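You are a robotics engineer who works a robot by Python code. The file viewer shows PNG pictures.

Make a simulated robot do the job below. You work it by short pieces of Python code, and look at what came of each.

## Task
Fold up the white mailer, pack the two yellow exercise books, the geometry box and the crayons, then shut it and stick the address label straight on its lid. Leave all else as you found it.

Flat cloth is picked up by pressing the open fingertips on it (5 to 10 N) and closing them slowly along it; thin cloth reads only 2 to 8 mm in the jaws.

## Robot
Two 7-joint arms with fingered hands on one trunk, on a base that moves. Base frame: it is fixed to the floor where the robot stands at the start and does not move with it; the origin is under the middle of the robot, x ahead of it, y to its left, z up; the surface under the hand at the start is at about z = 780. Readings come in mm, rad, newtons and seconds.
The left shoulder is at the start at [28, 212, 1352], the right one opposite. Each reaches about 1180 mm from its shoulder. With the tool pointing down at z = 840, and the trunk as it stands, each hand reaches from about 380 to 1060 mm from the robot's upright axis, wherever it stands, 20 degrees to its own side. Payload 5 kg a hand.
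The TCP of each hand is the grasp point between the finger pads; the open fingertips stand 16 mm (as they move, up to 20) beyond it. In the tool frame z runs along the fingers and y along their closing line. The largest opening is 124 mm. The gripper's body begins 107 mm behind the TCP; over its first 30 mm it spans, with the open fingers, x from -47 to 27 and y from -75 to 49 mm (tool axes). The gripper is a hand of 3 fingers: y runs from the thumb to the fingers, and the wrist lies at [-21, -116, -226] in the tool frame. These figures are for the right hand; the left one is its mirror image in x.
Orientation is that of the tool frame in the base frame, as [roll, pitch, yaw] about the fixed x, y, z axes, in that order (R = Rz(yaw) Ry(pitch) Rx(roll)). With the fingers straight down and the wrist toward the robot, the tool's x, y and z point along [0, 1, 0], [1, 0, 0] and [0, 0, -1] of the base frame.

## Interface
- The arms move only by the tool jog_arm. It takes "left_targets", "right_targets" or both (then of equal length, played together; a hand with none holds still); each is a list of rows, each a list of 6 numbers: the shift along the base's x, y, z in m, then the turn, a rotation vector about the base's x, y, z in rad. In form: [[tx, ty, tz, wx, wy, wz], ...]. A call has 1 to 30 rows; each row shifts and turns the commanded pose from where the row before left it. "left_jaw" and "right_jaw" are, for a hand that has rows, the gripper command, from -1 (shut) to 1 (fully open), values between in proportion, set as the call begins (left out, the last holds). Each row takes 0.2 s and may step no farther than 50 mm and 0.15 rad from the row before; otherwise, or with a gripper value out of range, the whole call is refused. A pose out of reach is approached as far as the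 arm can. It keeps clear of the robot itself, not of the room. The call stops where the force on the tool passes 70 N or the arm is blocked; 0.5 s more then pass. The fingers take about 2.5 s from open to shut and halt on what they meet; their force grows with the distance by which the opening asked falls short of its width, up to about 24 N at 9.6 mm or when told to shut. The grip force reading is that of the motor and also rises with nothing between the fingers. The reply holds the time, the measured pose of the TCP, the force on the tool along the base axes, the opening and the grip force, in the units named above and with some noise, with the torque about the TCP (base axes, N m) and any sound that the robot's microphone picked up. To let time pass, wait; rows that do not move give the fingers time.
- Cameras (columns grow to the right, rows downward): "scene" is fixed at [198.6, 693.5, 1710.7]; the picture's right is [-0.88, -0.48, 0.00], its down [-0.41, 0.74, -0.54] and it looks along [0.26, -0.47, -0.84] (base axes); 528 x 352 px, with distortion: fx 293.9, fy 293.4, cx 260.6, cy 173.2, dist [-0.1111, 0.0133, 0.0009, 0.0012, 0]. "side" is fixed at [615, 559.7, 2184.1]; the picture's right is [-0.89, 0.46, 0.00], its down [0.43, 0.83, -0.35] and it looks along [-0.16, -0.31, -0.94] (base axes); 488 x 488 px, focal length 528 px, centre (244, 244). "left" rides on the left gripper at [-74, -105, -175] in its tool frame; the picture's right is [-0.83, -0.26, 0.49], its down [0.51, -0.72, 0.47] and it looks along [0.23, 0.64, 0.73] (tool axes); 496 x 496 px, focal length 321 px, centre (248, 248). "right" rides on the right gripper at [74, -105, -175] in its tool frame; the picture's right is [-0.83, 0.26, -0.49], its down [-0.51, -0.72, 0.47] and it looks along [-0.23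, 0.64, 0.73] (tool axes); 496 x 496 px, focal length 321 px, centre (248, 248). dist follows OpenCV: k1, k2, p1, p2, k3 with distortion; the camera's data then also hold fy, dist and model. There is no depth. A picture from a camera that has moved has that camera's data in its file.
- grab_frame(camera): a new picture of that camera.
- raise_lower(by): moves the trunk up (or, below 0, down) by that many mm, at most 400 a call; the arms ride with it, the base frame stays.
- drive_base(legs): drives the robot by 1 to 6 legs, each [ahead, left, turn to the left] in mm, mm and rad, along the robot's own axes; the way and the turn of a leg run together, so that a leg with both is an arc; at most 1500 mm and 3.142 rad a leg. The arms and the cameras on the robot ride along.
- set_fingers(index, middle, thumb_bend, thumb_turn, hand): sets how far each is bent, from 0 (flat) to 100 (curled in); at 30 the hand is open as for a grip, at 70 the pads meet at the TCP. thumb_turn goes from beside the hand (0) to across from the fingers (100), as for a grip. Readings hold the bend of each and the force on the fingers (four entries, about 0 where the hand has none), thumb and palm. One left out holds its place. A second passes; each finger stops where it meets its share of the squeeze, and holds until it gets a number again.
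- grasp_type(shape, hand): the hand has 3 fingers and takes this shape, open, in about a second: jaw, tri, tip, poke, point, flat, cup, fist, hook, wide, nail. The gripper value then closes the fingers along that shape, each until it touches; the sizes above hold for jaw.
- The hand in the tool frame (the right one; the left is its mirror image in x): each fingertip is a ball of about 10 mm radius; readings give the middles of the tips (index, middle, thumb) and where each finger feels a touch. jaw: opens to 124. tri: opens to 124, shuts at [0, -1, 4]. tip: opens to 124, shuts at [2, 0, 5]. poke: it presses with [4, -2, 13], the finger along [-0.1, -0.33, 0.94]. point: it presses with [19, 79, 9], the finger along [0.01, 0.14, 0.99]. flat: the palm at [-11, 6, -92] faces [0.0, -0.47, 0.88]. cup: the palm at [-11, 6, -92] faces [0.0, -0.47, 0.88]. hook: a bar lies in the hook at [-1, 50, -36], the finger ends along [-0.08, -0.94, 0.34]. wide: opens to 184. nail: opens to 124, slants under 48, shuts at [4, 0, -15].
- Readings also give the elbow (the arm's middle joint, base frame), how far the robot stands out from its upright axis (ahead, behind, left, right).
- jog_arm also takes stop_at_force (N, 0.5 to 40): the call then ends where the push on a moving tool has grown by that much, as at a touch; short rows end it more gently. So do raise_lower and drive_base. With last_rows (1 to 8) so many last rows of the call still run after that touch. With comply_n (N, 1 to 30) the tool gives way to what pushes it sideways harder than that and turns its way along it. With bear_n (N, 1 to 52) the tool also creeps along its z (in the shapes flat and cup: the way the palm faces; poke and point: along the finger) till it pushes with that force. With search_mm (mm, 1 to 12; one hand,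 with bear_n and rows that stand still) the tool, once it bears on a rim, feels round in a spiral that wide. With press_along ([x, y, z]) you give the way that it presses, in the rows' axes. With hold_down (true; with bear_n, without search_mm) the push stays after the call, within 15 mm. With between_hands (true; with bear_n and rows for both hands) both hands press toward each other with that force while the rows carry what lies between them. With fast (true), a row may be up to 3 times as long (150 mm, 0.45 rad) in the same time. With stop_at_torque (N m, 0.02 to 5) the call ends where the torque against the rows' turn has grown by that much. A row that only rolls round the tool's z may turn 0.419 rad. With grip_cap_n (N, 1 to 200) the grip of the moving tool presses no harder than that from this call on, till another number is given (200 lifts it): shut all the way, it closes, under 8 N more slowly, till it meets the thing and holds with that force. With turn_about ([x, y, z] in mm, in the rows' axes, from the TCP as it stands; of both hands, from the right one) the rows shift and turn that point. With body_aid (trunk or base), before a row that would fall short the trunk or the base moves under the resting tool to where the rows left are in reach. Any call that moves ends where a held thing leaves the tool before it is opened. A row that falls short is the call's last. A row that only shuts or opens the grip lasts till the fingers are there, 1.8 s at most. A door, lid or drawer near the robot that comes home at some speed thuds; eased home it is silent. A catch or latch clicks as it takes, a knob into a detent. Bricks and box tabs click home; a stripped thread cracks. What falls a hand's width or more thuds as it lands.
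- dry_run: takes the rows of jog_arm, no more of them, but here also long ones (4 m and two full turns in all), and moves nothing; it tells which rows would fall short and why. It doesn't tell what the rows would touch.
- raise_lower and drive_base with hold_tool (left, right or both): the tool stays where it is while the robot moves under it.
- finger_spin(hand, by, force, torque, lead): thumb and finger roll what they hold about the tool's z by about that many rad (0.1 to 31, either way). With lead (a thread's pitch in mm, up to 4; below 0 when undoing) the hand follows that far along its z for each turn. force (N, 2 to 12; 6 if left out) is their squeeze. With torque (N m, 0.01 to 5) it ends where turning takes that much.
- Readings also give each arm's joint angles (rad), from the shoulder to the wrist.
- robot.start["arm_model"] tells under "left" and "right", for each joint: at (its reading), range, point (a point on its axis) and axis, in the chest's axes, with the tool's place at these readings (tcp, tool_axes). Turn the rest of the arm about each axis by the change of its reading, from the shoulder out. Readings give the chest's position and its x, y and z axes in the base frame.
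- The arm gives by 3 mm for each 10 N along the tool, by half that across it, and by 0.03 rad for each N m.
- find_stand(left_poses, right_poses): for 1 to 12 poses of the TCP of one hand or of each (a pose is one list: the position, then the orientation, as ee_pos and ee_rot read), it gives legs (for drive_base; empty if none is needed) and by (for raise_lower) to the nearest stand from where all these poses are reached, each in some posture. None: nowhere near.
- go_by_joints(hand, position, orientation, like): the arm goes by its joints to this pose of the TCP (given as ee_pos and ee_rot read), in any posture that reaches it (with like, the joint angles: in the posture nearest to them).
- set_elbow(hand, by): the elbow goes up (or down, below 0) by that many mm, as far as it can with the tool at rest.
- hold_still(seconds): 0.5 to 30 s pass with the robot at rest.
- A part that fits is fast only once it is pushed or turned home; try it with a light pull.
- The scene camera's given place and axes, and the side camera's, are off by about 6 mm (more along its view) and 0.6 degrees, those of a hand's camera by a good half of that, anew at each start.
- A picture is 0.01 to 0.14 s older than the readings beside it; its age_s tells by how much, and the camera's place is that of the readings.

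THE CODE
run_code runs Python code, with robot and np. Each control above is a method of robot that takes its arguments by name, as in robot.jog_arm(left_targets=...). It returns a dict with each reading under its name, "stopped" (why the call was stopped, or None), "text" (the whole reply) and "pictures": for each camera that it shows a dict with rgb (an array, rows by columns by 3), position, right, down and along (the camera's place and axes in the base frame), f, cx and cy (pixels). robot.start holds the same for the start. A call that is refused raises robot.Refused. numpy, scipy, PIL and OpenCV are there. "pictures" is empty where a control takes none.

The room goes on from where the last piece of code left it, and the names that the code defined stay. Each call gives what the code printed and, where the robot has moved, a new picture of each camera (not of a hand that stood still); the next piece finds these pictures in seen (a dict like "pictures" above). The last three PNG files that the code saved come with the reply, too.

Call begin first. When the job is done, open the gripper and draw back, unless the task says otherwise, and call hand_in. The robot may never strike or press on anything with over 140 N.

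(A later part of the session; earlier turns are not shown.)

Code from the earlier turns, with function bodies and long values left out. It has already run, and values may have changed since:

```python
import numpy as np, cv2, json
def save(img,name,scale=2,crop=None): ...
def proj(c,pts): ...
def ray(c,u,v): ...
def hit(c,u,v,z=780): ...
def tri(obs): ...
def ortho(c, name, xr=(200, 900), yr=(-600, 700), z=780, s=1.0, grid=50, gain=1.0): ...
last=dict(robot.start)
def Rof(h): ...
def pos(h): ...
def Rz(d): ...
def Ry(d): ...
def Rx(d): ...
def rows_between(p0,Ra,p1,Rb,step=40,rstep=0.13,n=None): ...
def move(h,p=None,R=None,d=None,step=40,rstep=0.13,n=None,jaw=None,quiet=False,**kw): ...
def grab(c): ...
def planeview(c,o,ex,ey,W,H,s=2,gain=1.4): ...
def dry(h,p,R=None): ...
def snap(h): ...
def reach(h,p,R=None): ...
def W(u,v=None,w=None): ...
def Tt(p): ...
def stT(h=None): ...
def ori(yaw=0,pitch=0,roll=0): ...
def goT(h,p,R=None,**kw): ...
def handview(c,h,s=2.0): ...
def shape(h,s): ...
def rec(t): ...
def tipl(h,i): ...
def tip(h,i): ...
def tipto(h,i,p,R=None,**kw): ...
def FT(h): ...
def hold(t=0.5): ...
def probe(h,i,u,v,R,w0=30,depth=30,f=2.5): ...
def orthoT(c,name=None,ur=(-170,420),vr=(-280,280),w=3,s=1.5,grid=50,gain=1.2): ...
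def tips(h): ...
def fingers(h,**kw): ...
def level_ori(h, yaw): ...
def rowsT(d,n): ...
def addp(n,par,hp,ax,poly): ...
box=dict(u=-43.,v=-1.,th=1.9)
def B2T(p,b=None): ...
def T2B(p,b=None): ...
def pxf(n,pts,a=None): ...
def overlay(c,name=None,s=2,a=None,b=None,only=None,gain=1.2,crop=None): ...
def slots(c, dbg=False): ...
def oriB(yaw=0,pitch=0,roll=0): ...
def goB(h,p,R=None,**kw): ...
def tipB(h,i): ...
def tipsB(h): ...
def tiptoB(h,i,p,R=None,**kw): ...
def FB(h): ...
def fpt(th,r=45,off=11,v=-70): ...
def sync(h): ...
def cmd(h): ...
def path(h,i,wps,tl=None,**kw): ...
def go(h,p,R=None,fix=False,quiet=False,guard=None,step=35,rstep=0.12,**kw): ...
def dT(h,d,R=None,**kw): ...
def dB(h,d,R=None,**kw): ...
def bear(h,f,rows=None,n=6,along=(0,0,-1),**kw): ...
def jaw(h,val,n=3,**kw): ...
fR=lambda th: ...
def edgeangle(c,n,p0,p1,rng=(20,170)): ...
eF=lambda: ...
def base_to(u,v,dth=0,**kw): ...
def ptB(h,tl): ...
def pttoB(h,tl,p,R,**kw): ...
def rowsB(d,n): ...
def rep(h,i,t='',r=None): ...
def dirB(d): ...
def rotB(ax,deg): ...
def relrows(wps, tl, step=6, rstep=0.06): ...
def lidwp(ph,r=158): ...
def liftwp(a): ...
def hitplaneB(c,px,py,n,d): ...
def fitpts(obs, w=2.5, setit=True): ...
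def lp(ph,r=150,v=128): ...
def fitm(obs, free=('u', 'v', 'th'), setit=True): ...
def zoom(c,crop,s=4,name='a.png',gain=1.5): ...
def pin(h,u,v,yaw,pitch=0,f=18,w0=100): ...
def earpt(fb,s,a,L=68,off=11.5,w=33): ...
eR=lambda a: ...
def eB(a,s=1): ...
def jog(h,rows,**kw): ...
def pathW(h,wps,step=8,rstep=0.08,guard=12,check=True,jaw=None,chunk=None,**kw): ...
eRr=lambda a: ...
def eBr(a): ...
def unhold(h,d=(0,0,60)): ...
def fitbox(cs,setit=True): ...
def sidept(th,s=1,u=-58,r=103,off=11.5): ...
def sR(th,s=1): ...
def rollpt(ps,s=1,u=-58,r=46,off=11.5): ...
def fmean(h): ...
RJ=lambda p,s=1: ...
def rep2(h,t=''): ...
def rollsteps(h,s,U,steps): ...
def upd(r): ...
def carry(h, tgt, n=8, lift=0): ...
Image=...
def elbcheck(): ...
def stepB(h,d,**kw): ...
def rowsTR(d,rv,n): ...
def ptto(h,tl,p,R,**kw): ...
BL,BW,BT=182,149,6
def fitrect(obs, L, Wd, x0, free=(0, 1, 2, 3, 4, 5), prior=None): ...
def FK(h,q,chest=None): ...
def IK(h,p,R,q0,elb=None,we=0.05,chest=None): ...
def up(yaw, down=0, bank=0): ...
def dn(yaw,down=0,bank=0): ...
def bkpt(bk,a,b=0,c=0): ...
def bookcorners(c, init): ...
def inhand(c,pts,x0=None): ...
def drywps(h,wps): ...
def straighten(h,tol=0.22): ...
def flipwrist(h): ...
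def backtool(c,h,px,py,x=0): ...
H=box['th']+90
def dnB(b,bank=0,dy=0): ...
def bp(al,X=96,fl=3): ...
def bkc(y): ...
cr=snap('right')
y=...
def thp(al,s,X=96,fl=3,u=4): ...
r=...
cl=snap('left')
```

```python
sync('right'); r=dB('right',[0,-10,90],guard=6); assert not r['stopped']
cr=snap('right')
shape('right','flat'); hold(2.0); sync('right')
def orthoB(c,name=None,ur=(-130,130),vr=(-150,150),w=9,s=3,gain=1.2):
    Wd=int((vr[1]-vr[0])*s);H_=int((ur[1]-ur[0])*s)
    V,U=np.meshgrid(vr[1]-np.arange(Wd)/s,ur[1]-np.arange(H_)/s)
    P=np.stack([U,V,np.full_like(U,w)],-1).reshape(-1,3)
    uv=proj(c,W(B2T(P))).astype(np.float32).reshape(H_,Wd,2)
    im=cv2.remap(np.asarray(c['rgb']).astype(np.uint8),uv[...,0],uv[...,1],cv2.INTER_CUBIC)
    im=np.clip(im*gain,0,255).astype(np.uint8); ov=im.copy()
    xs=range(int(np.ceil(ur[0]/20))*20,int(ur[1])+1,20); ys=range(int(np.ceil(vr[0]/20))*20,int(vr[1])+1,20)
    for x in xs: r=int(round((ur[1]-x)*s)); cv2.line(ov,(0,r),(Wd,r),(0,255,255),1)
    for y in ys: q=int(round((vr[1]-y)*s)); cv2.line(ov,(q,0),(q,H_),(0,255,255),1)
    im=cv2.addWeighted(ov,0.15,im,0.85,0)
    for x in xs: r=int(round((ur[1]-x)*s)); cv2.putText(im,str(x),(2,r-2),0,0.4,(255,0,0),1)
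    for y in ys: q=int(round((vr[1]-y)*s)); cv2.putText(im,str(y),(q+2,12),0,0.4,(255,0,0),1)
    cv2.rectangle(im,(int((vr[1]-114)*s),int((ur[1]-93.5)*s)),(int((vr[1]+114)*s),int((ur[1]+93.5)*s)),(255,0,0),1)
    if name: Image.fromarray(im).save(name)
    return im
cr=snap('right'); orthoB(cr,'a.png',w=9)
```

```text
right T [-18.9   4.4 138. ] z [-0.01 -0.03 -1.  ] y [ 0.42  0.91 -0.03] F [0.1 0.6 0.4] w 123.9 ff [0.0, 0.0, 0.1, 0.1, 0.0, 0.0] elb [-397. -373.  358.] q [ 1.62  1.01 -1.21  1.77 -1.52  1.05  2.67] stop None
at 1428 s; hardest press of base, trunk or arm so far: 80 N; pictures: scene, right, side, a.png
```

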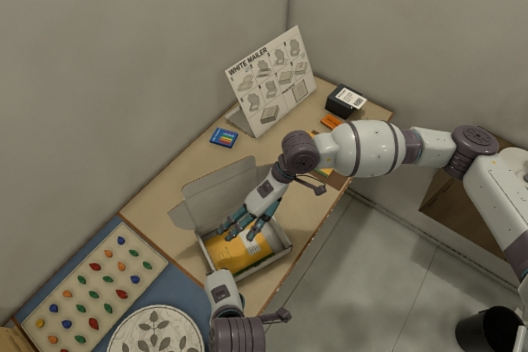

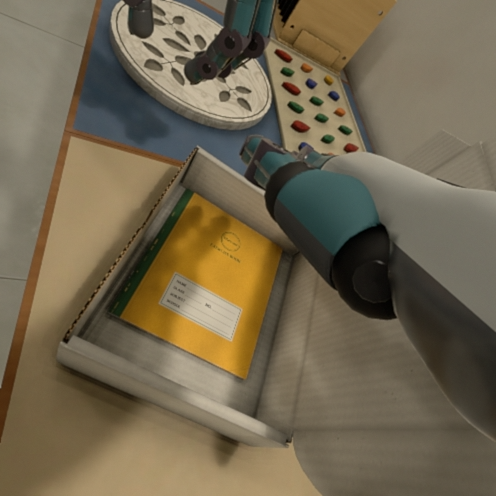

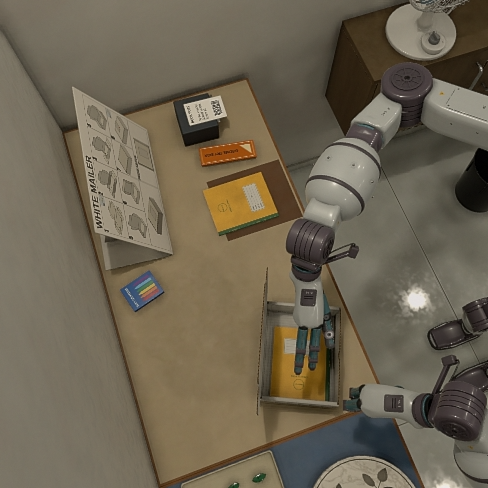

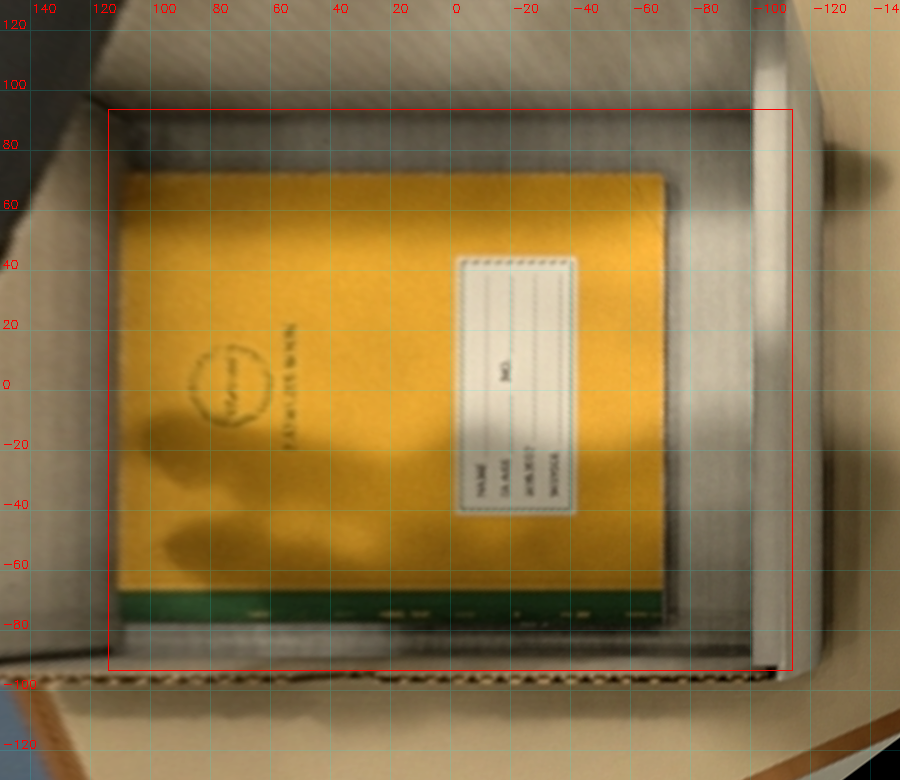

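```python
def padslide(h,pB,dB_,wtop,yaw=90,pitch=-4,roll=-5,f=4,turn=0):
    R=oriB(yaw,pitch,roll if h=='right' else -roll); tl=fmean(h)
    r=path(h,None,[([pB[0],pB[1],wtop+85],R)],tl=tl,guard=6,step=15); assert not r['stopped']
    r=path(h,None,[([pB[0],pB[1],wtop+15],R)],tl=tl,guard=3,step=8); assert not r['stopped']
    r=bear(h,f,n=6); print('down',tipsB(h).round(1).tolist(),FB(h).round(1),last[h+'_finger forces'])
    n=max(3,int(np.linalg.norm(dB_)/3))
    r=bear(h,f,rows=rowsTR(Rz(box['th'])@np.array([dB_[0],dB_[1],0.]),[0,0,turn],n)+[[0]*6]*2); print('slid',tipsB(h).round(1).tolist(),FB(h).round(1),last[h+'_finger forces'])
    sync(h); r=dB(h,[0,0,110],guard=8)
padslide('right',(0,28),(17,-21),9)
cr=snap('right'); orthoB(cr,'a.png',w=9)
```

```text
down [[-14.2, 24.1, 20.8], [17.4, 37.4, 17.1], [-50.9, -23.4, 47.9]] [-0.1 -0.8  3. ] [0.0, 1.8, 0.0, 0.1, 0.1, 0.1]
slid [[1.4, 5.5, 21.6], [33.5, 17.8, 17.6], [-35.1, -42.5, 48.2]] [-0.9  1.   4.5] [0.1, 4.3, 0.1, 0.0, 0.0, 0.0]
right T [-19.6 -45.6 105. ] z [ 0.05 -0.1  -0.99] y [ 0.42  0.91 -0.07] F [0.2 0.3 0.3] w 0.0 ff [0.1, 0.0, 0.1, 0.0, 0.0, 0.0] elb [-422. -389.  358.] q [ 1.56  1.06 -1.22  1.77 -1.59  1.    2.59] stop None
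at 1444 s; hardest press of base, trunk or arm so far: 80 N; pictures: scene, right, side, a.png
```

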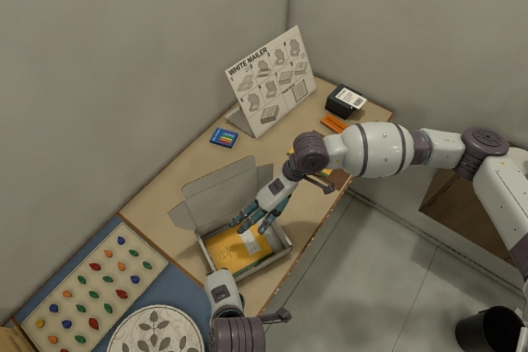

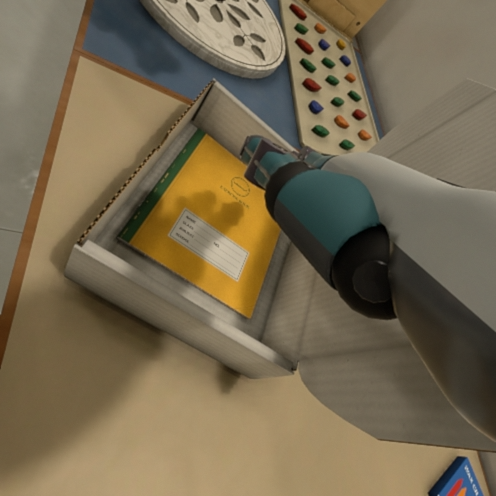

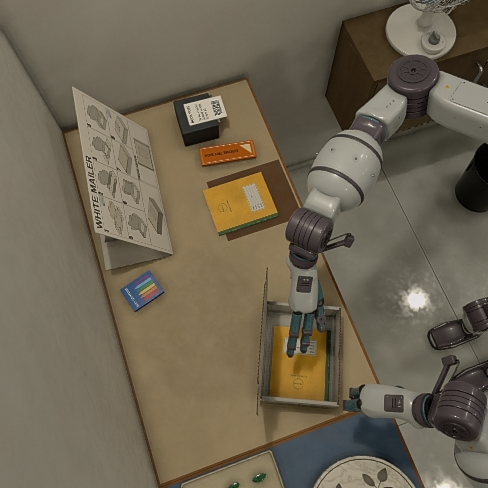

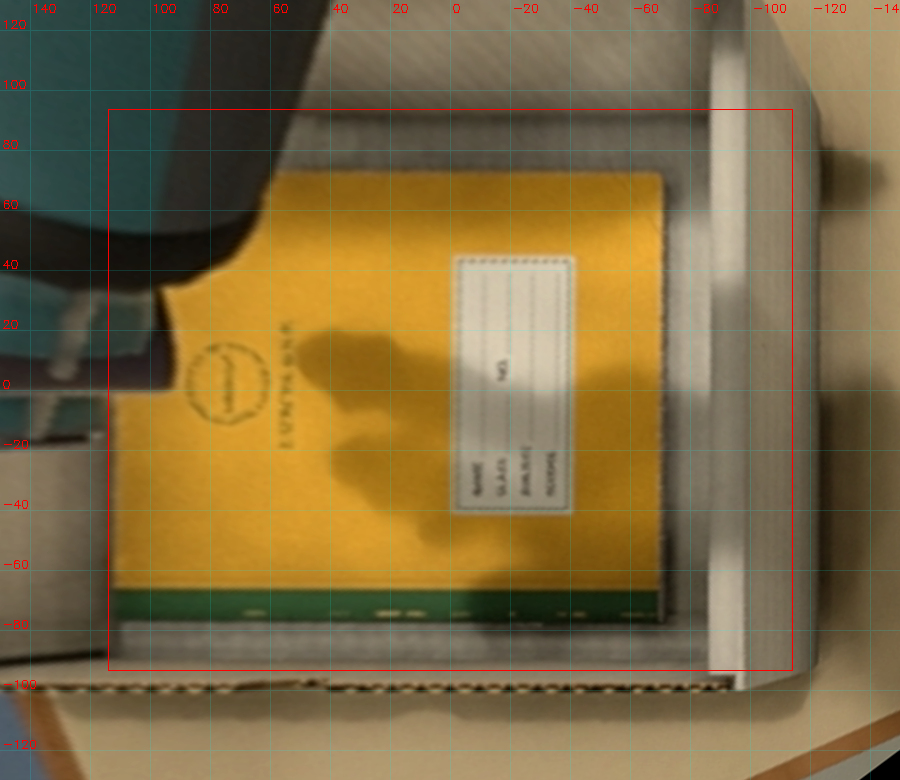

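```python
def padslide(h,pB,ds,wtop,yaw=90,pitch=10,roll=-5,f=4):
    R=oriB(yaw,pitch,roll if h=='right' else -roll); tl=fmean(h)
    r=path(h,None,[([pB[0],pB[1],wtop+90],R)],tl=tl,guard=6,step=15); assert not r['stopped']
    r=path(h,None,[([pB[0],pB[1],wtop+13],R)],tl=tl,guard=3,step=8); rep2(h); assert not r['stopped']
    r=bear(h,f,n=6); print('down',tipsB(h).round(1).tolist(),FB(h).round(1),last[h+'_finger forces'],last[h+'_touch'])
    for d in ds:
        n=max(3,int(np.linalg.norm(d)/3))
        r=bear(h,f,rows=rowsTR(Rz(box['th'])@np.array([d[0],d[1],0.]),[0,0,0],n)+[[0]*6]*2); print('slid',tipsB(h).round(1).tolist(),FB(h).round(1),last[h+'_finger forces'],last[h+'_touch'])
    sync(h); r=dB(h,[0,0,130],guard=8)
padslide('right',(-3,72),[(0,-21),(20,0)],9,f=4.5)
cr=snap('right'); orthoB(cr,'a.png',w=9)
```

```text
fing [-0.5 69.7 18.5] thumb [-53.6  10.8  35.3] F [ 0.2 -0.3  0.5] w 0.0 ff [0.0, 0.6, 0.0, 0.0, 0.1, 0.1] | other F [ 0.5 -0.5 -0.8]
down [[-17.7, 64.5, 17.0], [16.2, 77.0, 16.6], [-53.5, 12.2, 32.6]] [-0.1 -0.3  4.1] [1.4, 2.5, 0.0, 0.1, 0.0, 0.0] [[17.9, 117.1, -22.0], [-15.8, 129.4, -16.9], None]
slid [[-17.6, 43.5, 16.2], [15.7, 55.2, 14.3], [-55.1, -9.8, 30.7]] [0.4 3.2 5.2] [0.5, 3.9, 0.0, 0.1, 1.2, 0.0] [[16.9, 117.2, -22.4], [-13.9, 129.5, -17.0], [13.1, -42.0, -108.4]]
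slid [[0.7, 42.9, 18.9], [31.8, 55.5, 15.3], [-39.0, -10.0, 34.0]] [-2.  -0.8  4.4] [0.0, 4.4, 0.0, 0.0, 1.1, 0.1] [None, [-14.8, 129.4, -14.8], [12.0, -39.8, -106.7]]
right T [-4.3 -0.2 96. ] z [ 0.14  0.11 -0.98] y [0.42 0.89 0.16] F [0.1 0.1 0.6] w 119.1 ff [0.1, 0.1, 0.1, 0.1, 0.0, 0.0] elb [-433. -383.  325.] q [ 1.44  1.04 -1.13  1.76 -1.49  0.8   2.5 ] stop None
at 1465 s; hardest press of base, trunk or arm so far: 80 N; pictures: scene, right, side, a.png
```

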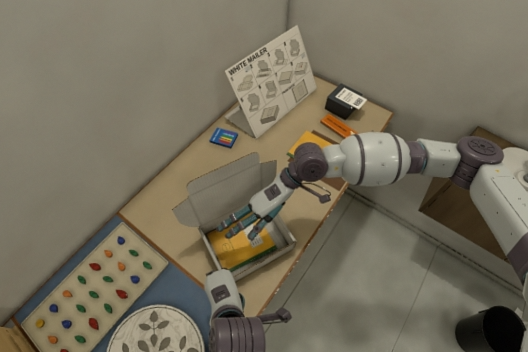

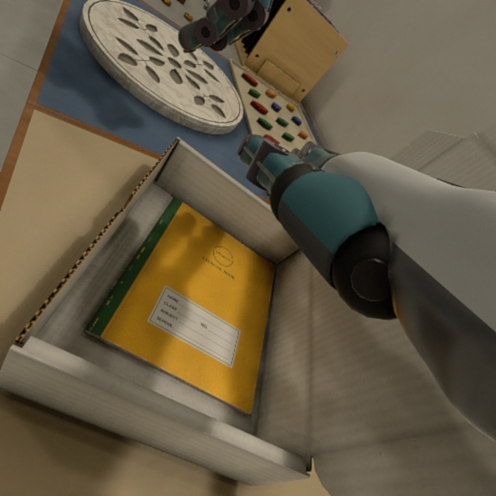

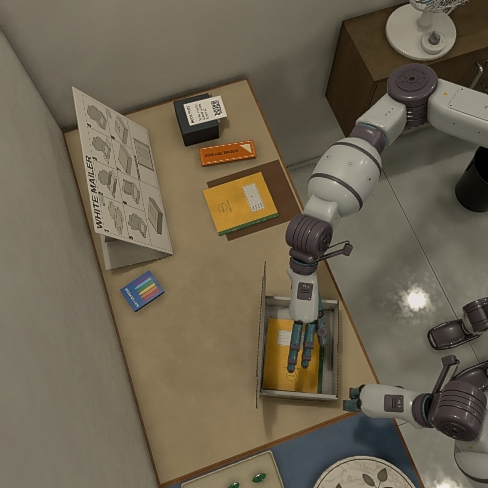

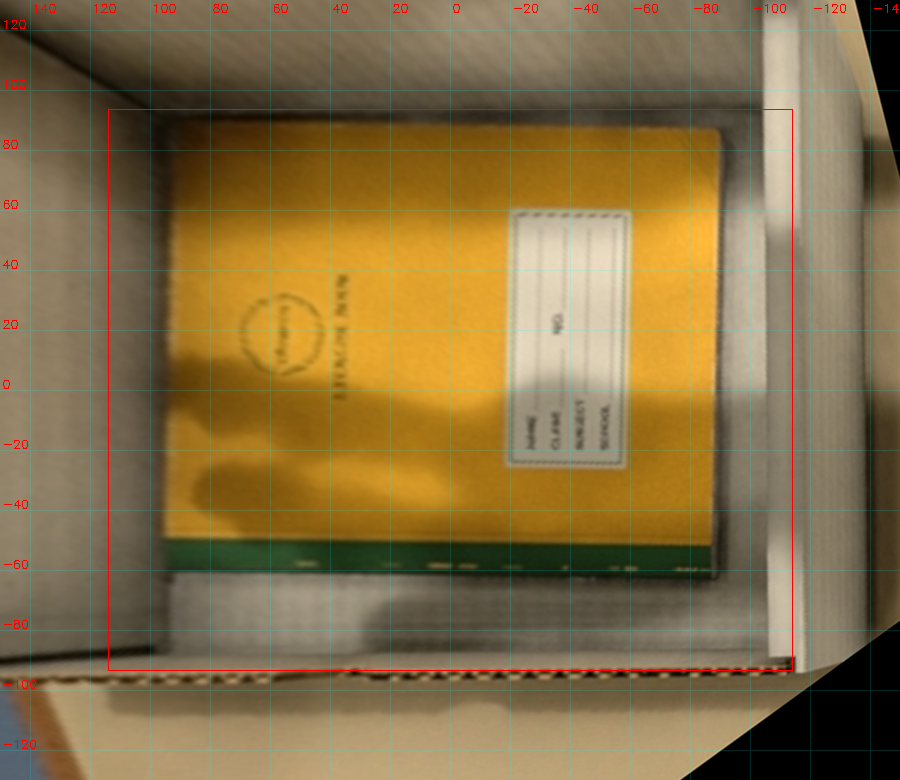

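```python
sync('right'); r=dB('right',[0,-70,10],guard=6)
cl=snap('left'); cr=snap('right'); zoom(cl,(200,40,496,340),3,'a.png',1.2); zoom(cr,(0,20,400,420),2.4,'b.png',1.2)
```

```text
right T [-31.2 -62.7 107.3] z [ 0.14  0.11 -0.98] y [0.42 0.89 0.16] F [ 0.5  0.5 -0.2] w 119.1 ff [0.1, 0.0, 0.0, 0.0, 0.1, 0.0] elb [-481. -415.  349.] q [ 1.41  1.17 -1.1   1.79 -1.36  0.8   2.38] stop None
at 1469 s; hardest press of base, trunk or arm so far: 80 N; pictures: scene, right, side, a.png, b.png
```

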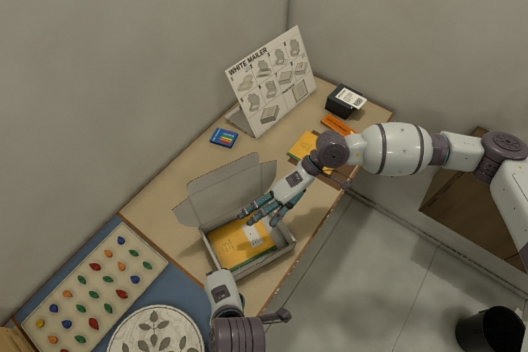

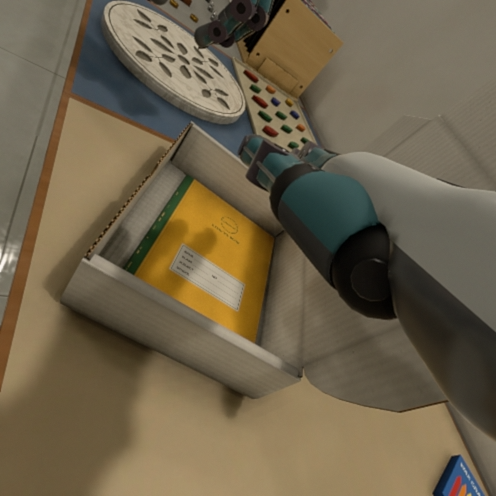

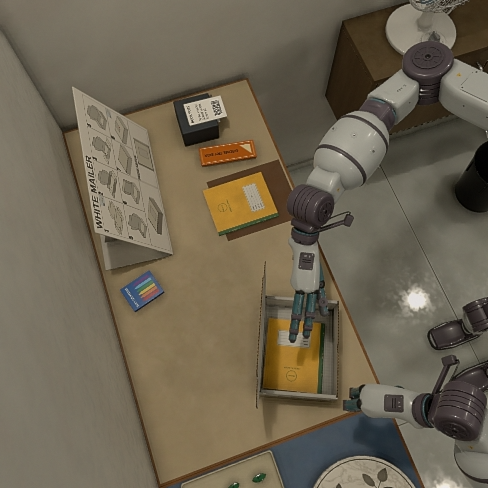

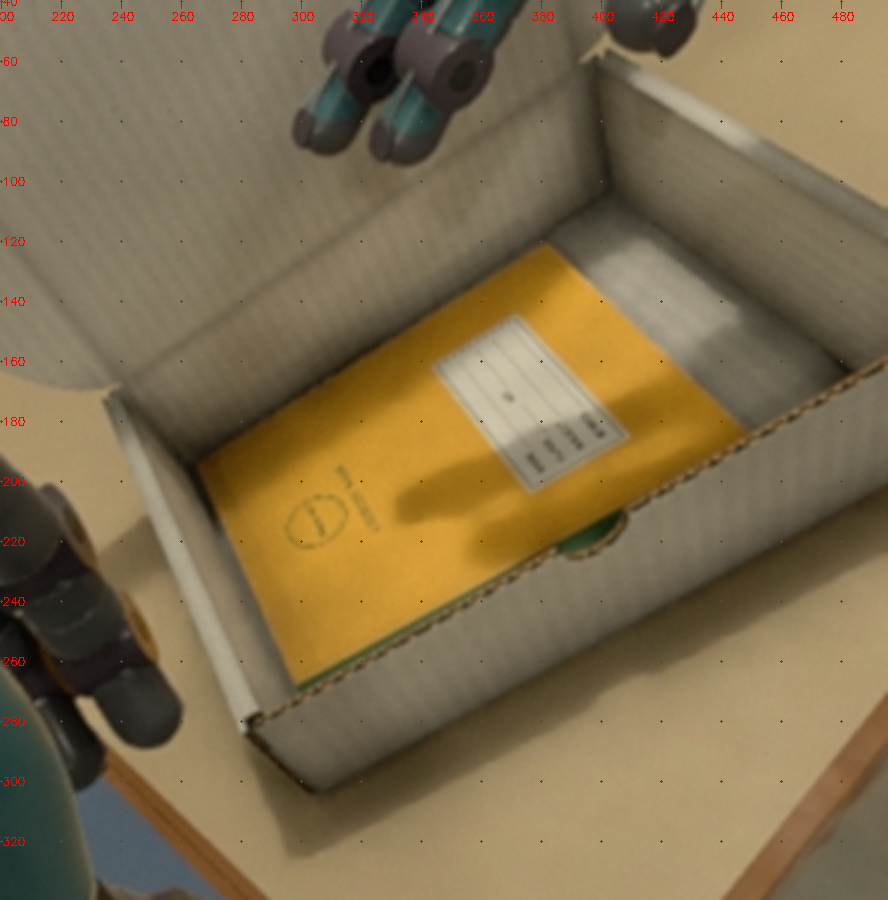

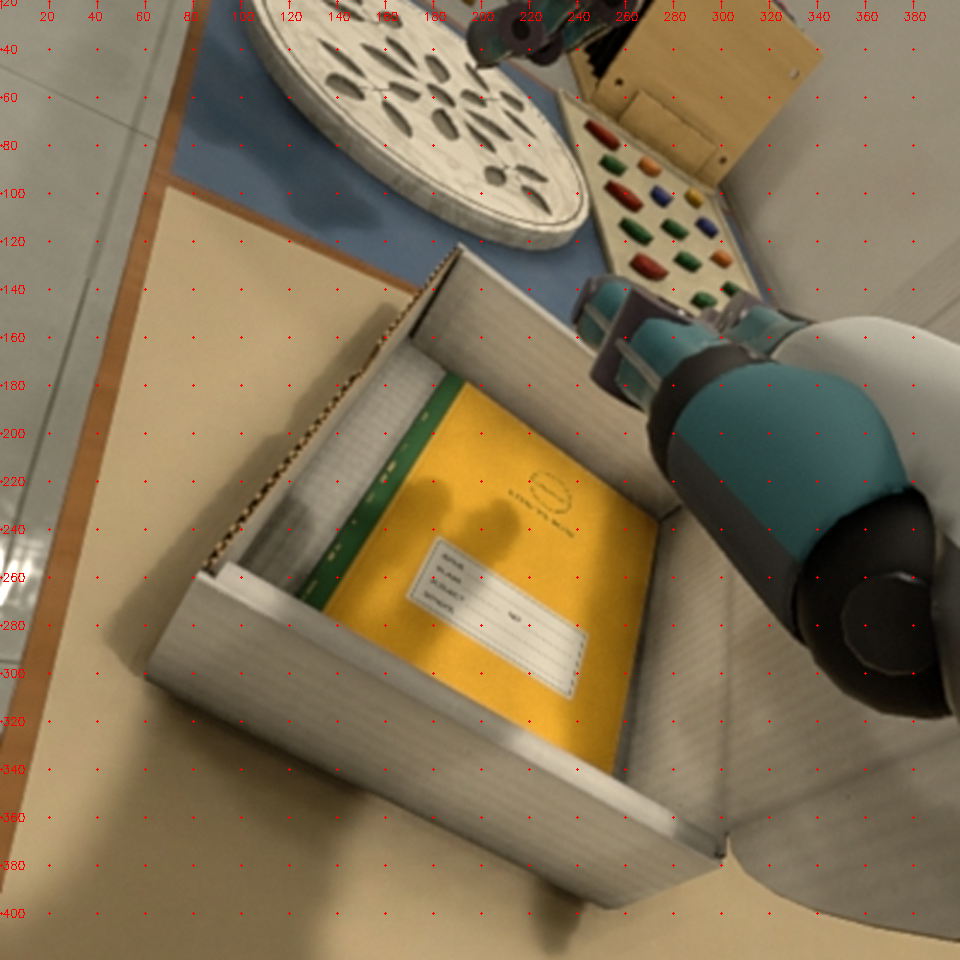

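```python
fitm([(cl,282,280.5,'F',(-157.5,119)),(cl,236,172,'B',(157.5,119)),(cl,398,59.5,'B',(157.5,-119)),(cr,85.5,255,'F',(-157.5,-119)),(cr,190.5,122,'F',(-157.5,118)),(cr,60,301.5,'base',(-96,-123.5),0),(cr,254,397.5,'base',(96,-123.5),0)])
sync('left')
r=goB('left',[-95,80,110],oriB(0,0),guard=6); assert not r['stopped']
r=goB('left',[-95,80,44],oriB(0,0),guard=4); assert not r['stopped']
jaw('left',-1,n=7); hold(0.5); rep2('left')
padslide('right',(16,74),[(0,-22)],9,f=4.5,pitch=8,roll=0)
cr=snap('right'); orthoB(cr,'a.png',w=9)
```

```text
fit {'u': 9.2, 'v': 56.1, 'th': -24.4} res [ 2.1  3.2  0.6  1.   1.9  0.4  2.1 -1.2  1.5  0.8 -0.6 -0.5  1.9  1.7]
left T [-43.9 168.  107.8] z [-0.    0.01 -1.  ] y [ 0.91 -0.42 -0.  ] F [-0.9 -0.3  0.6] w 36.7 ff [0.0, 0.1, 0.0, 0.0, 0.0, 0.0] elb [-355.  558.  129.] q [ 1.18  0.32 -0.81  1.92  0.47 -1.56  0.52] stop None
left T [-43.2 167.9  42.7] z [-0.    0.01 -1.  ] y [ 0.91 -0.42 -0.  ] F [-0.1 -0.2  0.9] w 36.7 ff [0.0, 0.0, 0.0, 0.0, 0.0, 0.0] elb [-383.  570.  110.] q [ 1.11  0.33 -0.85  1.87  0.42 -1.45  0.52] stop None
 fing [-87.1  85.3  39.6] thumb [-104.2   82.6   40.7] F [ 0.3 -1.2 -0.1] w 1.2 ff [14.1, 7.0, 0.0, 0.1, 21.1, 0.0] | other F [-0.5 -0.1 -0.3]
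 fing [17.9 72.6 21.5] thumb [-33.4  12.6  42.8] F [0.4 0.5 0.7] w 119.1 ff [0.0, 0.0, 0.0, 0.0, 0.0, 0.0] | other F [ 0.4 -0.2  0.8]
down [[3.1, 65.6, 21.0], [33.8, 80.0, 17.9], [-33.2, 12.3, 39.2]] [0.2 0.7 2.7] [0.0, 2.7, 0.1, 0.0, 0.1, 0.0] [None, [-15.0, 131.0, -17.7], None]
slid [[3.4, 45.5, 20.2], [33.6, 59.0, 15.2], [-33.0, -7.7, 38.4]] [-0.8  3.   4.6] [0.0, 5.0, 0.0, 0.0, 0.5, 0.1] [None, [-14.5, 130.4, -15.3], [12.4, -35.2, -101.7]]
right T [ -1.2 -13.   97.3] z [ 0.06  0.13 -0.99] y [0.41 0.9  0.14] F [-0.3  0.5 -0.2] w 119.1 ff [0.0, 0.1, 0.1, 0.0, 0.0, 0.0] elb [-425. -382.  328.] q [ 1.46  1.03 -1.12  1.69 -1.38  0.9   2.43] stop None
at 1500 s; hardest press of base, trunk or arm so far: 80 N; pictures: scene, right, left, side, a.png
```

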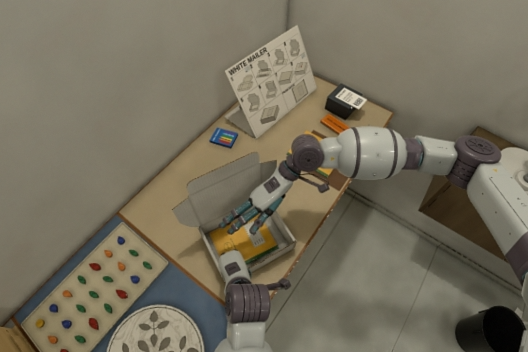

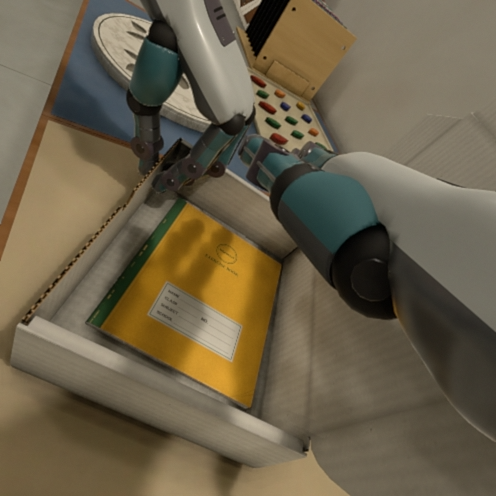

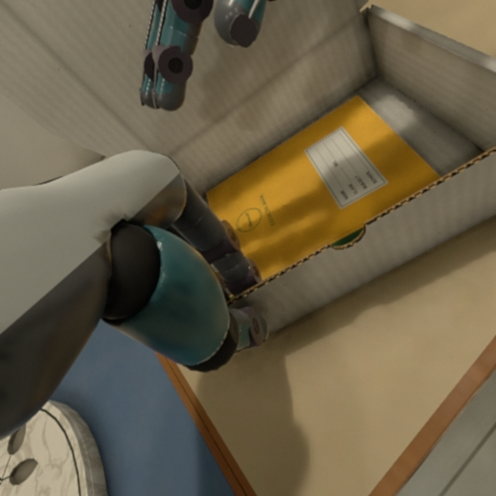

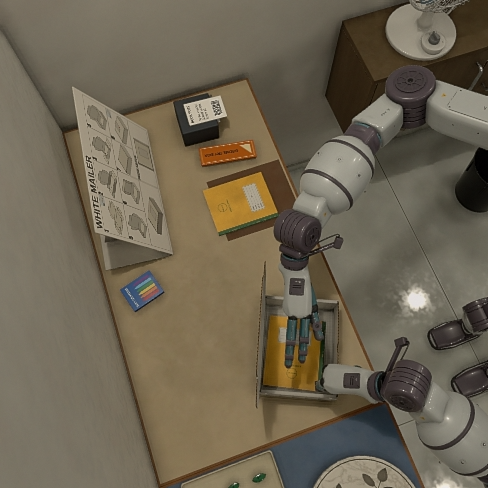

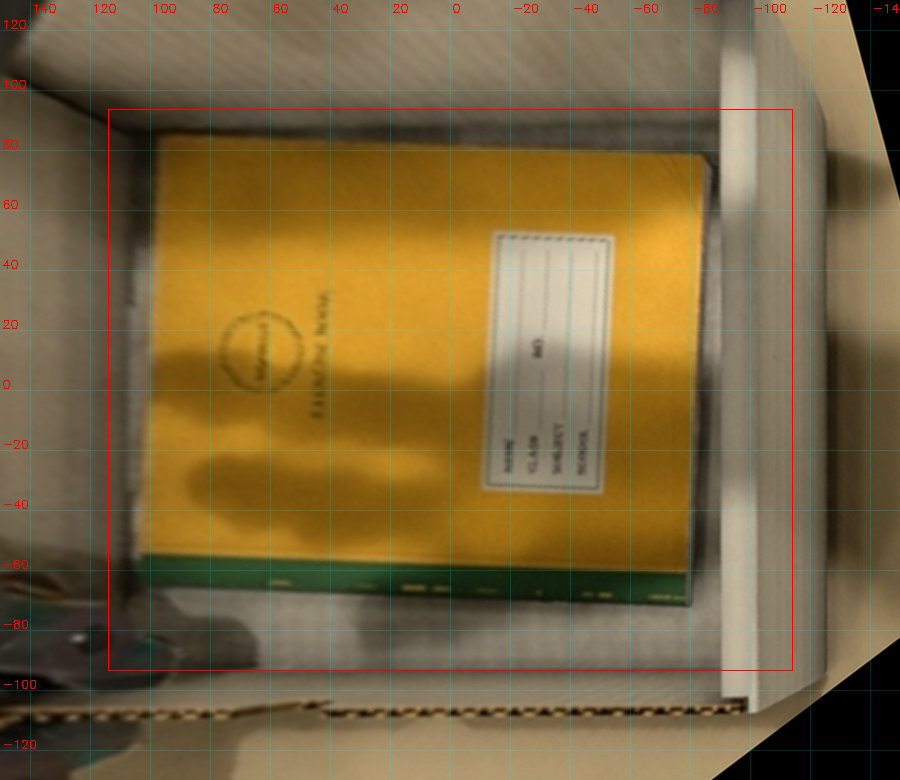

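```python
padslide('right',(2,72),[(0,-15)],9,f=4.0,pitch=8,roll=0)
cr=snap('right'); orthoB(cr,'a.png',w=9)
sync('right')
wps=[(W(B2T([-40,-200,130])),ori(40,10)),(W([-96,-364,60]),ori(-5,10,-5))]
print(drywps('right',wps+[(W([-96,-364,-30]),ori(-5,10,-5)),(W([-230,-360,-30]),ori(-5,10,-5))]))
```

```text
fing [ 0.4 70.7 17.9] thumb [-50.7  10.9  40.2] F [ 0.2 -0.3  0.6] w 119.1 ff [0.1, 1.1, 0.1, 0.1, 0.0, 0.1] | other F [-0.9  0.9  0.4]
down [[-15.2, 64.2, 19.4], [15.4, 78.1, 17.1], [-50.9, 11.5, 38.9]] [-0.2  2.4  3. ] [0.0, 2.1, 0.0, 0.0, 0.0, 0.0] [None, [-15.3, 131.2, -17.5], None]
slid [[-13.9, 50.9, 21.4], [16.0, 64.4, 16.3], [-49.7, -1.7, 40.7]] [-0.7  0.7  4.4] [0.1, 4.7, 0.0, 0.0, 0.0, 0.1] [None, [-14.4, 129.7, -17.2], None]
right T [-18.6  -2.7 100.8] z [ 0.05  0.12 -0.99] y [0.41 0.9  0.13] F [1.  0.5 0.2] w 119.1 ff [0.0, 0.0, 0.0, 0.0, 0.0, 0.0] elb [-428. -382.  329.] q [ 1.45  1.04 -1.12  1.74 -1.41  0.9   2.48] stop None
8
every row is in reach
right fingertips at the last pose, as now bent (base frame): [[219.0, 38.0, 799.0], [225.0, 3.0, 797.0], [175.0, 85.0, 814.0]]
at 1517 s; hardest press of base, trunk or arm so far: 80 N; pictures: scene, right, side, a.png
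```

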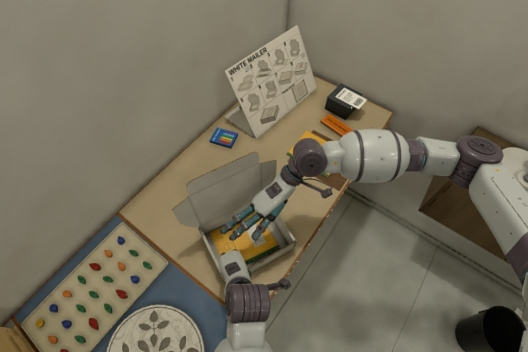

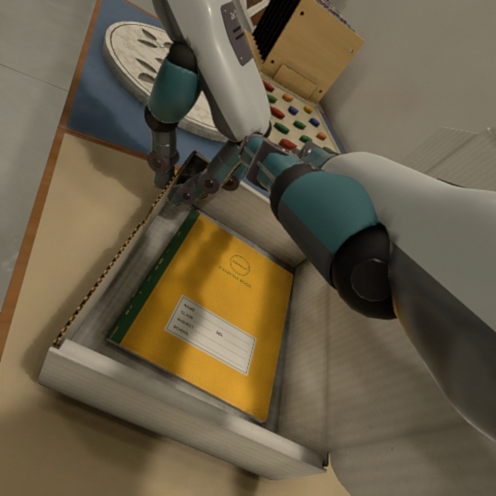

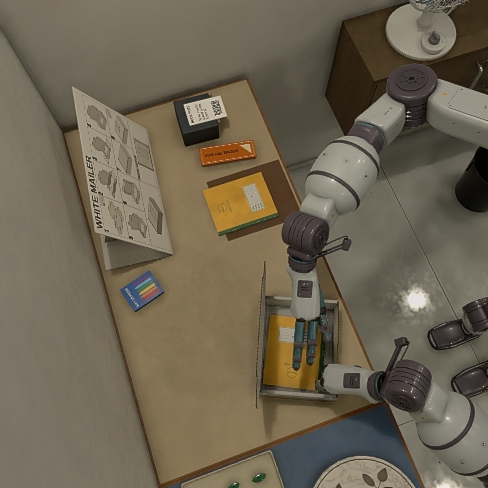

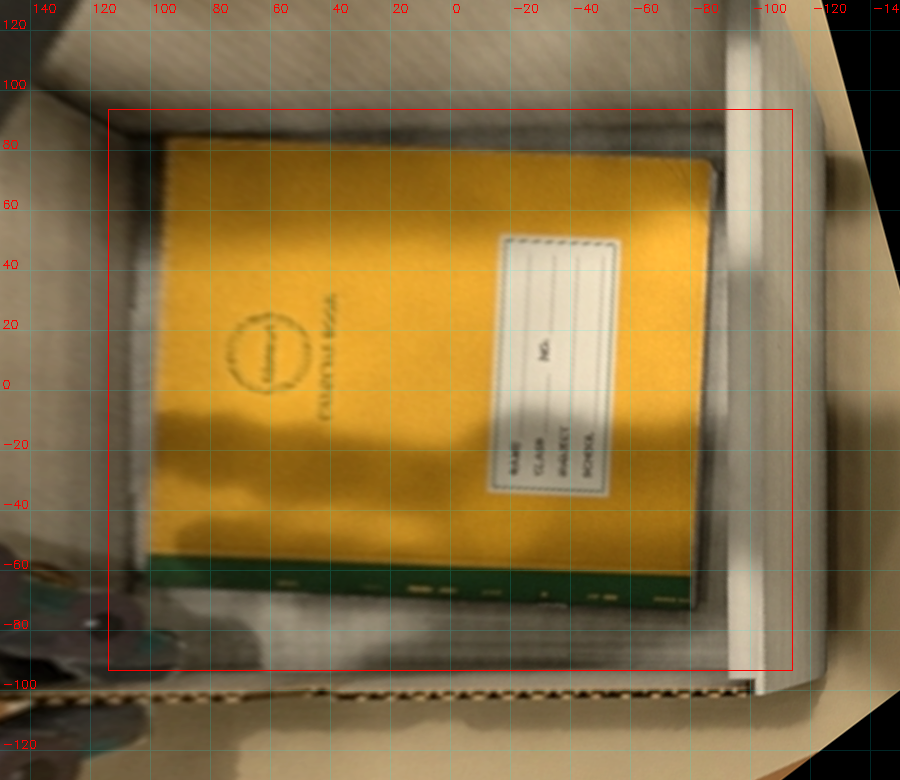

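```python
for p_,R_ in wps:
    r=pathW('right',[(p_,R_)],step=25,rstep=0.1,guard=10,chunk=50); assert not r['stopped']
stT('right')
Rf=ori(-5,13,-5); tl=fmean('right')
r=ptto('right',tl,[5,-392,24],Rf,guard=4); assert not r['stopped']
r=bear('right',5,n=8); stT('right'); print(tips('right').round(1), last['right_touch'])
r=bear('right',5,rows=rowsTR([-40,3,0],[0,0,0],12)+[[0]*6]*2); stT('right')
cb=snap('right'); orthoT(cb,'b.png',ur=(-200,160),vr=(-520,-250),w=6,s=2.2)
```

```text
right T [ -95.5 -363.7   59.5] z [ 0.16 -0.1  -0.98] y [ 0.98 -0.09  0.17] F [ 0.5  0.3 -1.1] w 119.1 ff [0.1, 0.0, 0.1, 0.1, 0.0, 0.1] elb [-611. -215.   44.] q [ 0.53  0.46  0.52  1.91 -2.59  1.34  2.91] stop None
right T [-106.3 -385.9  -31.1] z [ 0.21 -0.11 -0.97] y [ 0.97 -0.09  0.22] F [-0.9  0.2 -0.6] w 119.1 ff [0.1, 0.0, 0.0, 0.1, 0.0, 0.0] elb [-649. -189.   28.] q [ 0.44  0.39  0.56  1.8  -2.57  1.11  2.79] stop None
right T [-109.2 -385.2  -43.5] z [ 0.22 -0.11 -0.97] y [ 0.97 -0.09  0.24] F [-0.7  0.   2.9] w 0.0 ff [0.7, 2.5, 0.1, 0.1, 0.0, 0.0] elb [-655. -181.   25.] q [ 0.43  0.37  0.56  1.79 -2.57  1.07  2.77] stop None
[[   1.8 -375.5   14.5]
 [  11.5 -409.4   13. ]
 [ -49.5 -334.4   23.8]] [[16.8, 118.3, -23.4], [-14.8, 130.2, -16.8], None]
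right T [-146.8 -381.8  -42.4] z [ 0.23 -0.11 -0.97] y [ 0.97 -0.09  0.24] F [ 2.  -0.7  6. ] w 119.3 ff [1.7, 3.4, 0.0, 0.0, 0.1, 0.0] elb [-687. -172.   22.] q [ 0.35  0.35  0.61  1.87 -2.53  1.08  2.75] stop None
at 1551 s; hardest press of base, trunk or arm so far: 80 N; pictures: scene, right, side, b.png
```

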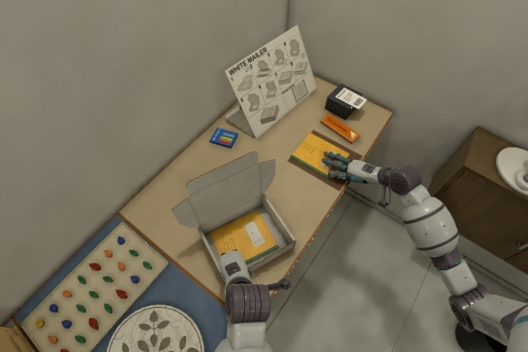

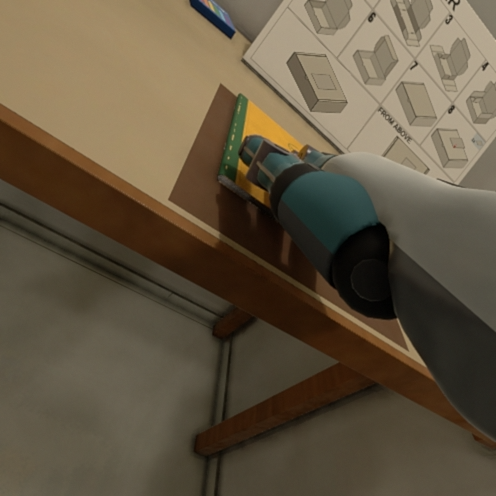

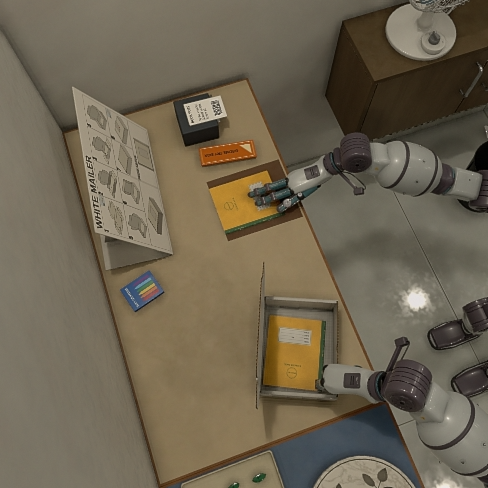

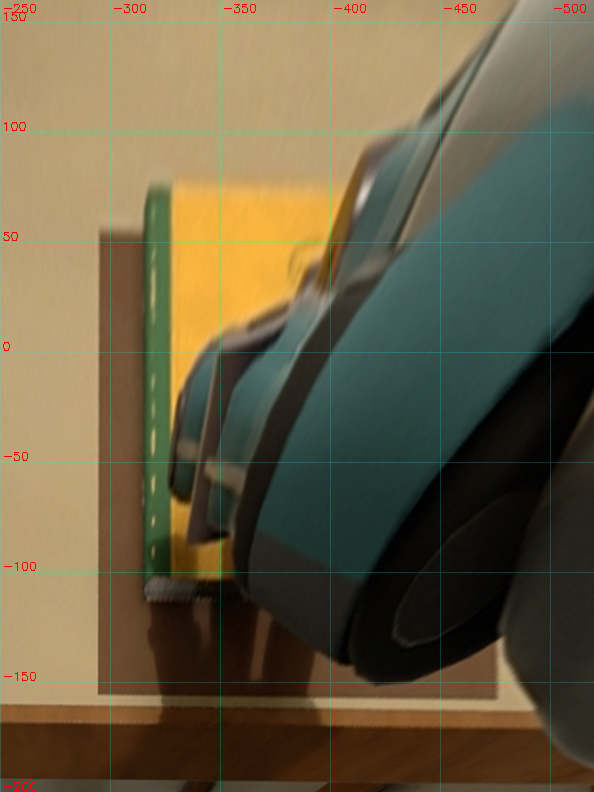

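```python
sync('right'); r=dT('right',[0,0,15],guard=8)
Rf=ori(-5,16,-3); tl=fmean('right')
r=ptto('right',tl,[20,-390,30],Rf,guard=4); assert not r['stopped']
r=ptto('right',tl,[20,-390,19],Rf,guard=4)
r=bear('right',9,n=8); stT('right'); print(tips('right').round(1), last['right_touch'],last['right_finger forces'])
r=bear('right',9,rows=rowsTR([-60,3,0],[0,0,0],15)+[[0]*6]*2); stT('right'); print(tips('right').round(1), last['right_touch'])
cb=snap('right'); orthoT(cb,'b.png',ur=(-240,120),vr=(-520,-250),w=6,s=2.2)
```

```text
right T [-147.9 -381.5  -30.1] z [ 0.22 -0.11 -0.97] y [ 0.97 -0.09  0.23] F [-0.4  0.   0.1] w 0.2 ff [0.0, 0.0, 0.0, 0.0, 0.1, 0.0] elb [-683. -177.   24.] q [ 0.36  0.36  0.61  1.88 -2.54  1.12  2.77] stop None
right T [ -92.6 -382.   -31.8] z [ 0.25 -0.07 -0.96] y [ 0.96 -0.08  0.26] F [-0.1  0.7  0.9] w 0.2 ff [0.1, 0.0, 0.0, 0.0, 0.1, 0.0] elb [-641. -184.   22.] q [ 0.46  0.38  0.56  1.77 -2.52  1.08  2.75] stop None
right T [ -93.5 -383.2  -42.9] z [ 0.26 -0.07 -0.96] y [ 0.96 -0.08  0.26] F [-0.5 -0.1 -0.2] w 0.2 ff [0.0, 0.0, 0.1, 0.0, 0.0, 0.0] elb [-643. -181.   28.] q [ 0.45  0.37  0.56  1.75 -2.51  1.06  2.74] stop None
right T [ -91.7 -382.5  -51.9] z [ 0.28 -0.08 -0.96] y [ 0.95 -0.08  0.29] F [-2.   0.1  7.9] w 0.2 ff [3.9, 3.5, 0.0, 0.0, 0.0, 0.0] elb [-646. -171.   22.] q [ 0.44  0.35  0.57  1.74 -2.5   1.01  2.71] stop None
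[[  16.1 -374.8   11.1]
 [  26.7 -406.8   12.2]
 [ -36.8 -332.8   20.3]] [[17.5, 117.0, -24.3], [-15.3, 131.6, -19.0], None] [3.9, 3.5, 0.0, 0.0, 0.0, 0.0]
right T [-150.2 -379.2  -48.9] z [ 0.29 -0.08 -0.96] y [ 0.95 -0.08  0.29] F [1.3 0.4 9.9] w 0.2 ff [4.1, 4.9, 0.0, 0.0, 0.0, 0.0] elb [-698. -162.   18.] q [ 0.33  0.32  0.64  1.85 -2.44  1.03  2.68] stop None
[[ -44.1 -369.3   14. ]
 [ -34.  -402.    13.7]
 [ -95.8 -329.1   23.3]] [[17.5, 116.2, -22.7], [-14.6, 129.7, -16.3], None]
at 1563 s; hardest press of base, trunk or arm so far: 80 N; pictures: scene, right, side, b.png
```

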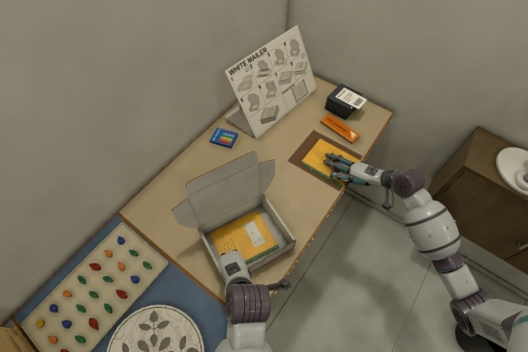

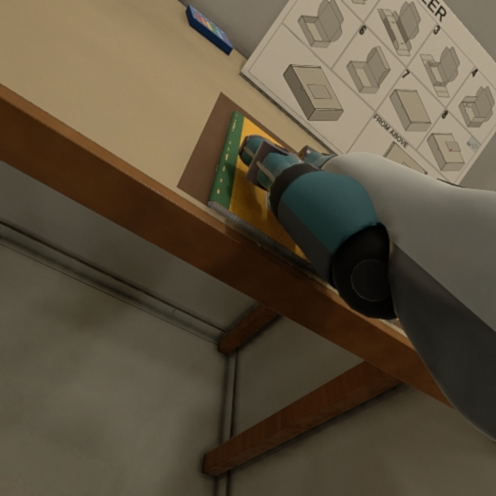

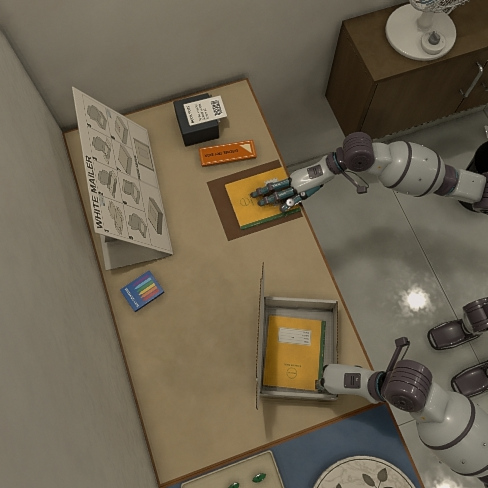

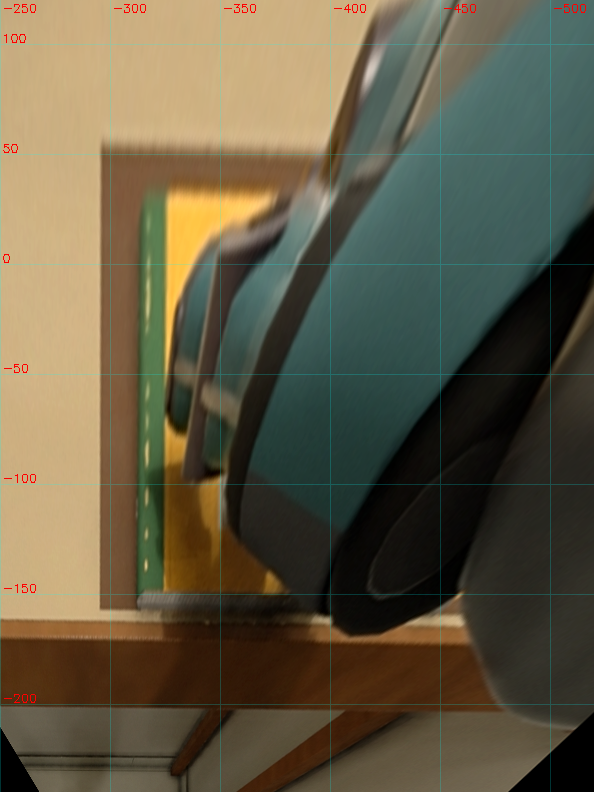

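```python
r=bear('right',9,rows=rowsTR([-70,6,0],[0,0,0],18)+[[0]*6]*2); stT('right'); print(tips('right').round(1), last['right_touch'])
sync('right'); r=dT('right',[0,0,40],guard=None)
r=goT('right',[-175,-335,85],ori(-5,12,-3),guard=8,chunk=50)
cb=snap('right'); orthoT(cb,'b.png',ur=(-260,120),vr=(-520,-220),w=6,s=2.2); zoom(cb,(60,150,380,490),2.8,'a.png',1.1)
```

```text
right T [-221.3 -374.6  -49.4] z [ 0.29 -0.08 -0.96] y [ 0.95 -0.08  0.29] F [ 1.2 -0.4 10.7] w 119.0 ff [2.3, 7.9, 0.1, 0.0, 0.1, 0.1] elb [-759. -137.   18.] q [ 0.2   0.27  0.72  1.96 -2.38  1.03  2.64] stop None
[[-115.9 -366.1   12.6]
 [-105.4 -398.2   12.1]
 [-166.8 -324.5   22.8]] [[16.9, 116.1, -23.0], [-14.5, 127.8, -16.5], None]
right T [-221.1 -373.5  -16.1] z [ 0.25 -0.07 -0.96] y [ 0.96 -0.08  0.26] F [-0.  -0.4 -0.7] w 119.0 ff [0.1, 0.1, 0.0, 0.1, 0.1, 0.0] elb [-749. -157.   22.] q [ 0.22  0.3   0.74  2.02 -2.4   1.14  2.71] stop None
right T [-177.4 -335.7   78.2] z [ 0.17 -0.06 -0.98] y [ 0.98 -0.09  0.17] F [-0.6  0.1 -0.3] w 119.0 ff [0.0, 0.0, 0.0, 0.0, 0.0, 0.1] elb [-661. -180.   25.] q [ 0.42  0.37  0.66  2.12 -2.54  1.46  2.88] stop None
at 1575 s; hardest press of base, trunk or arm so far: 80 N; pictures: scene, right, side, b.png, a.png
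```

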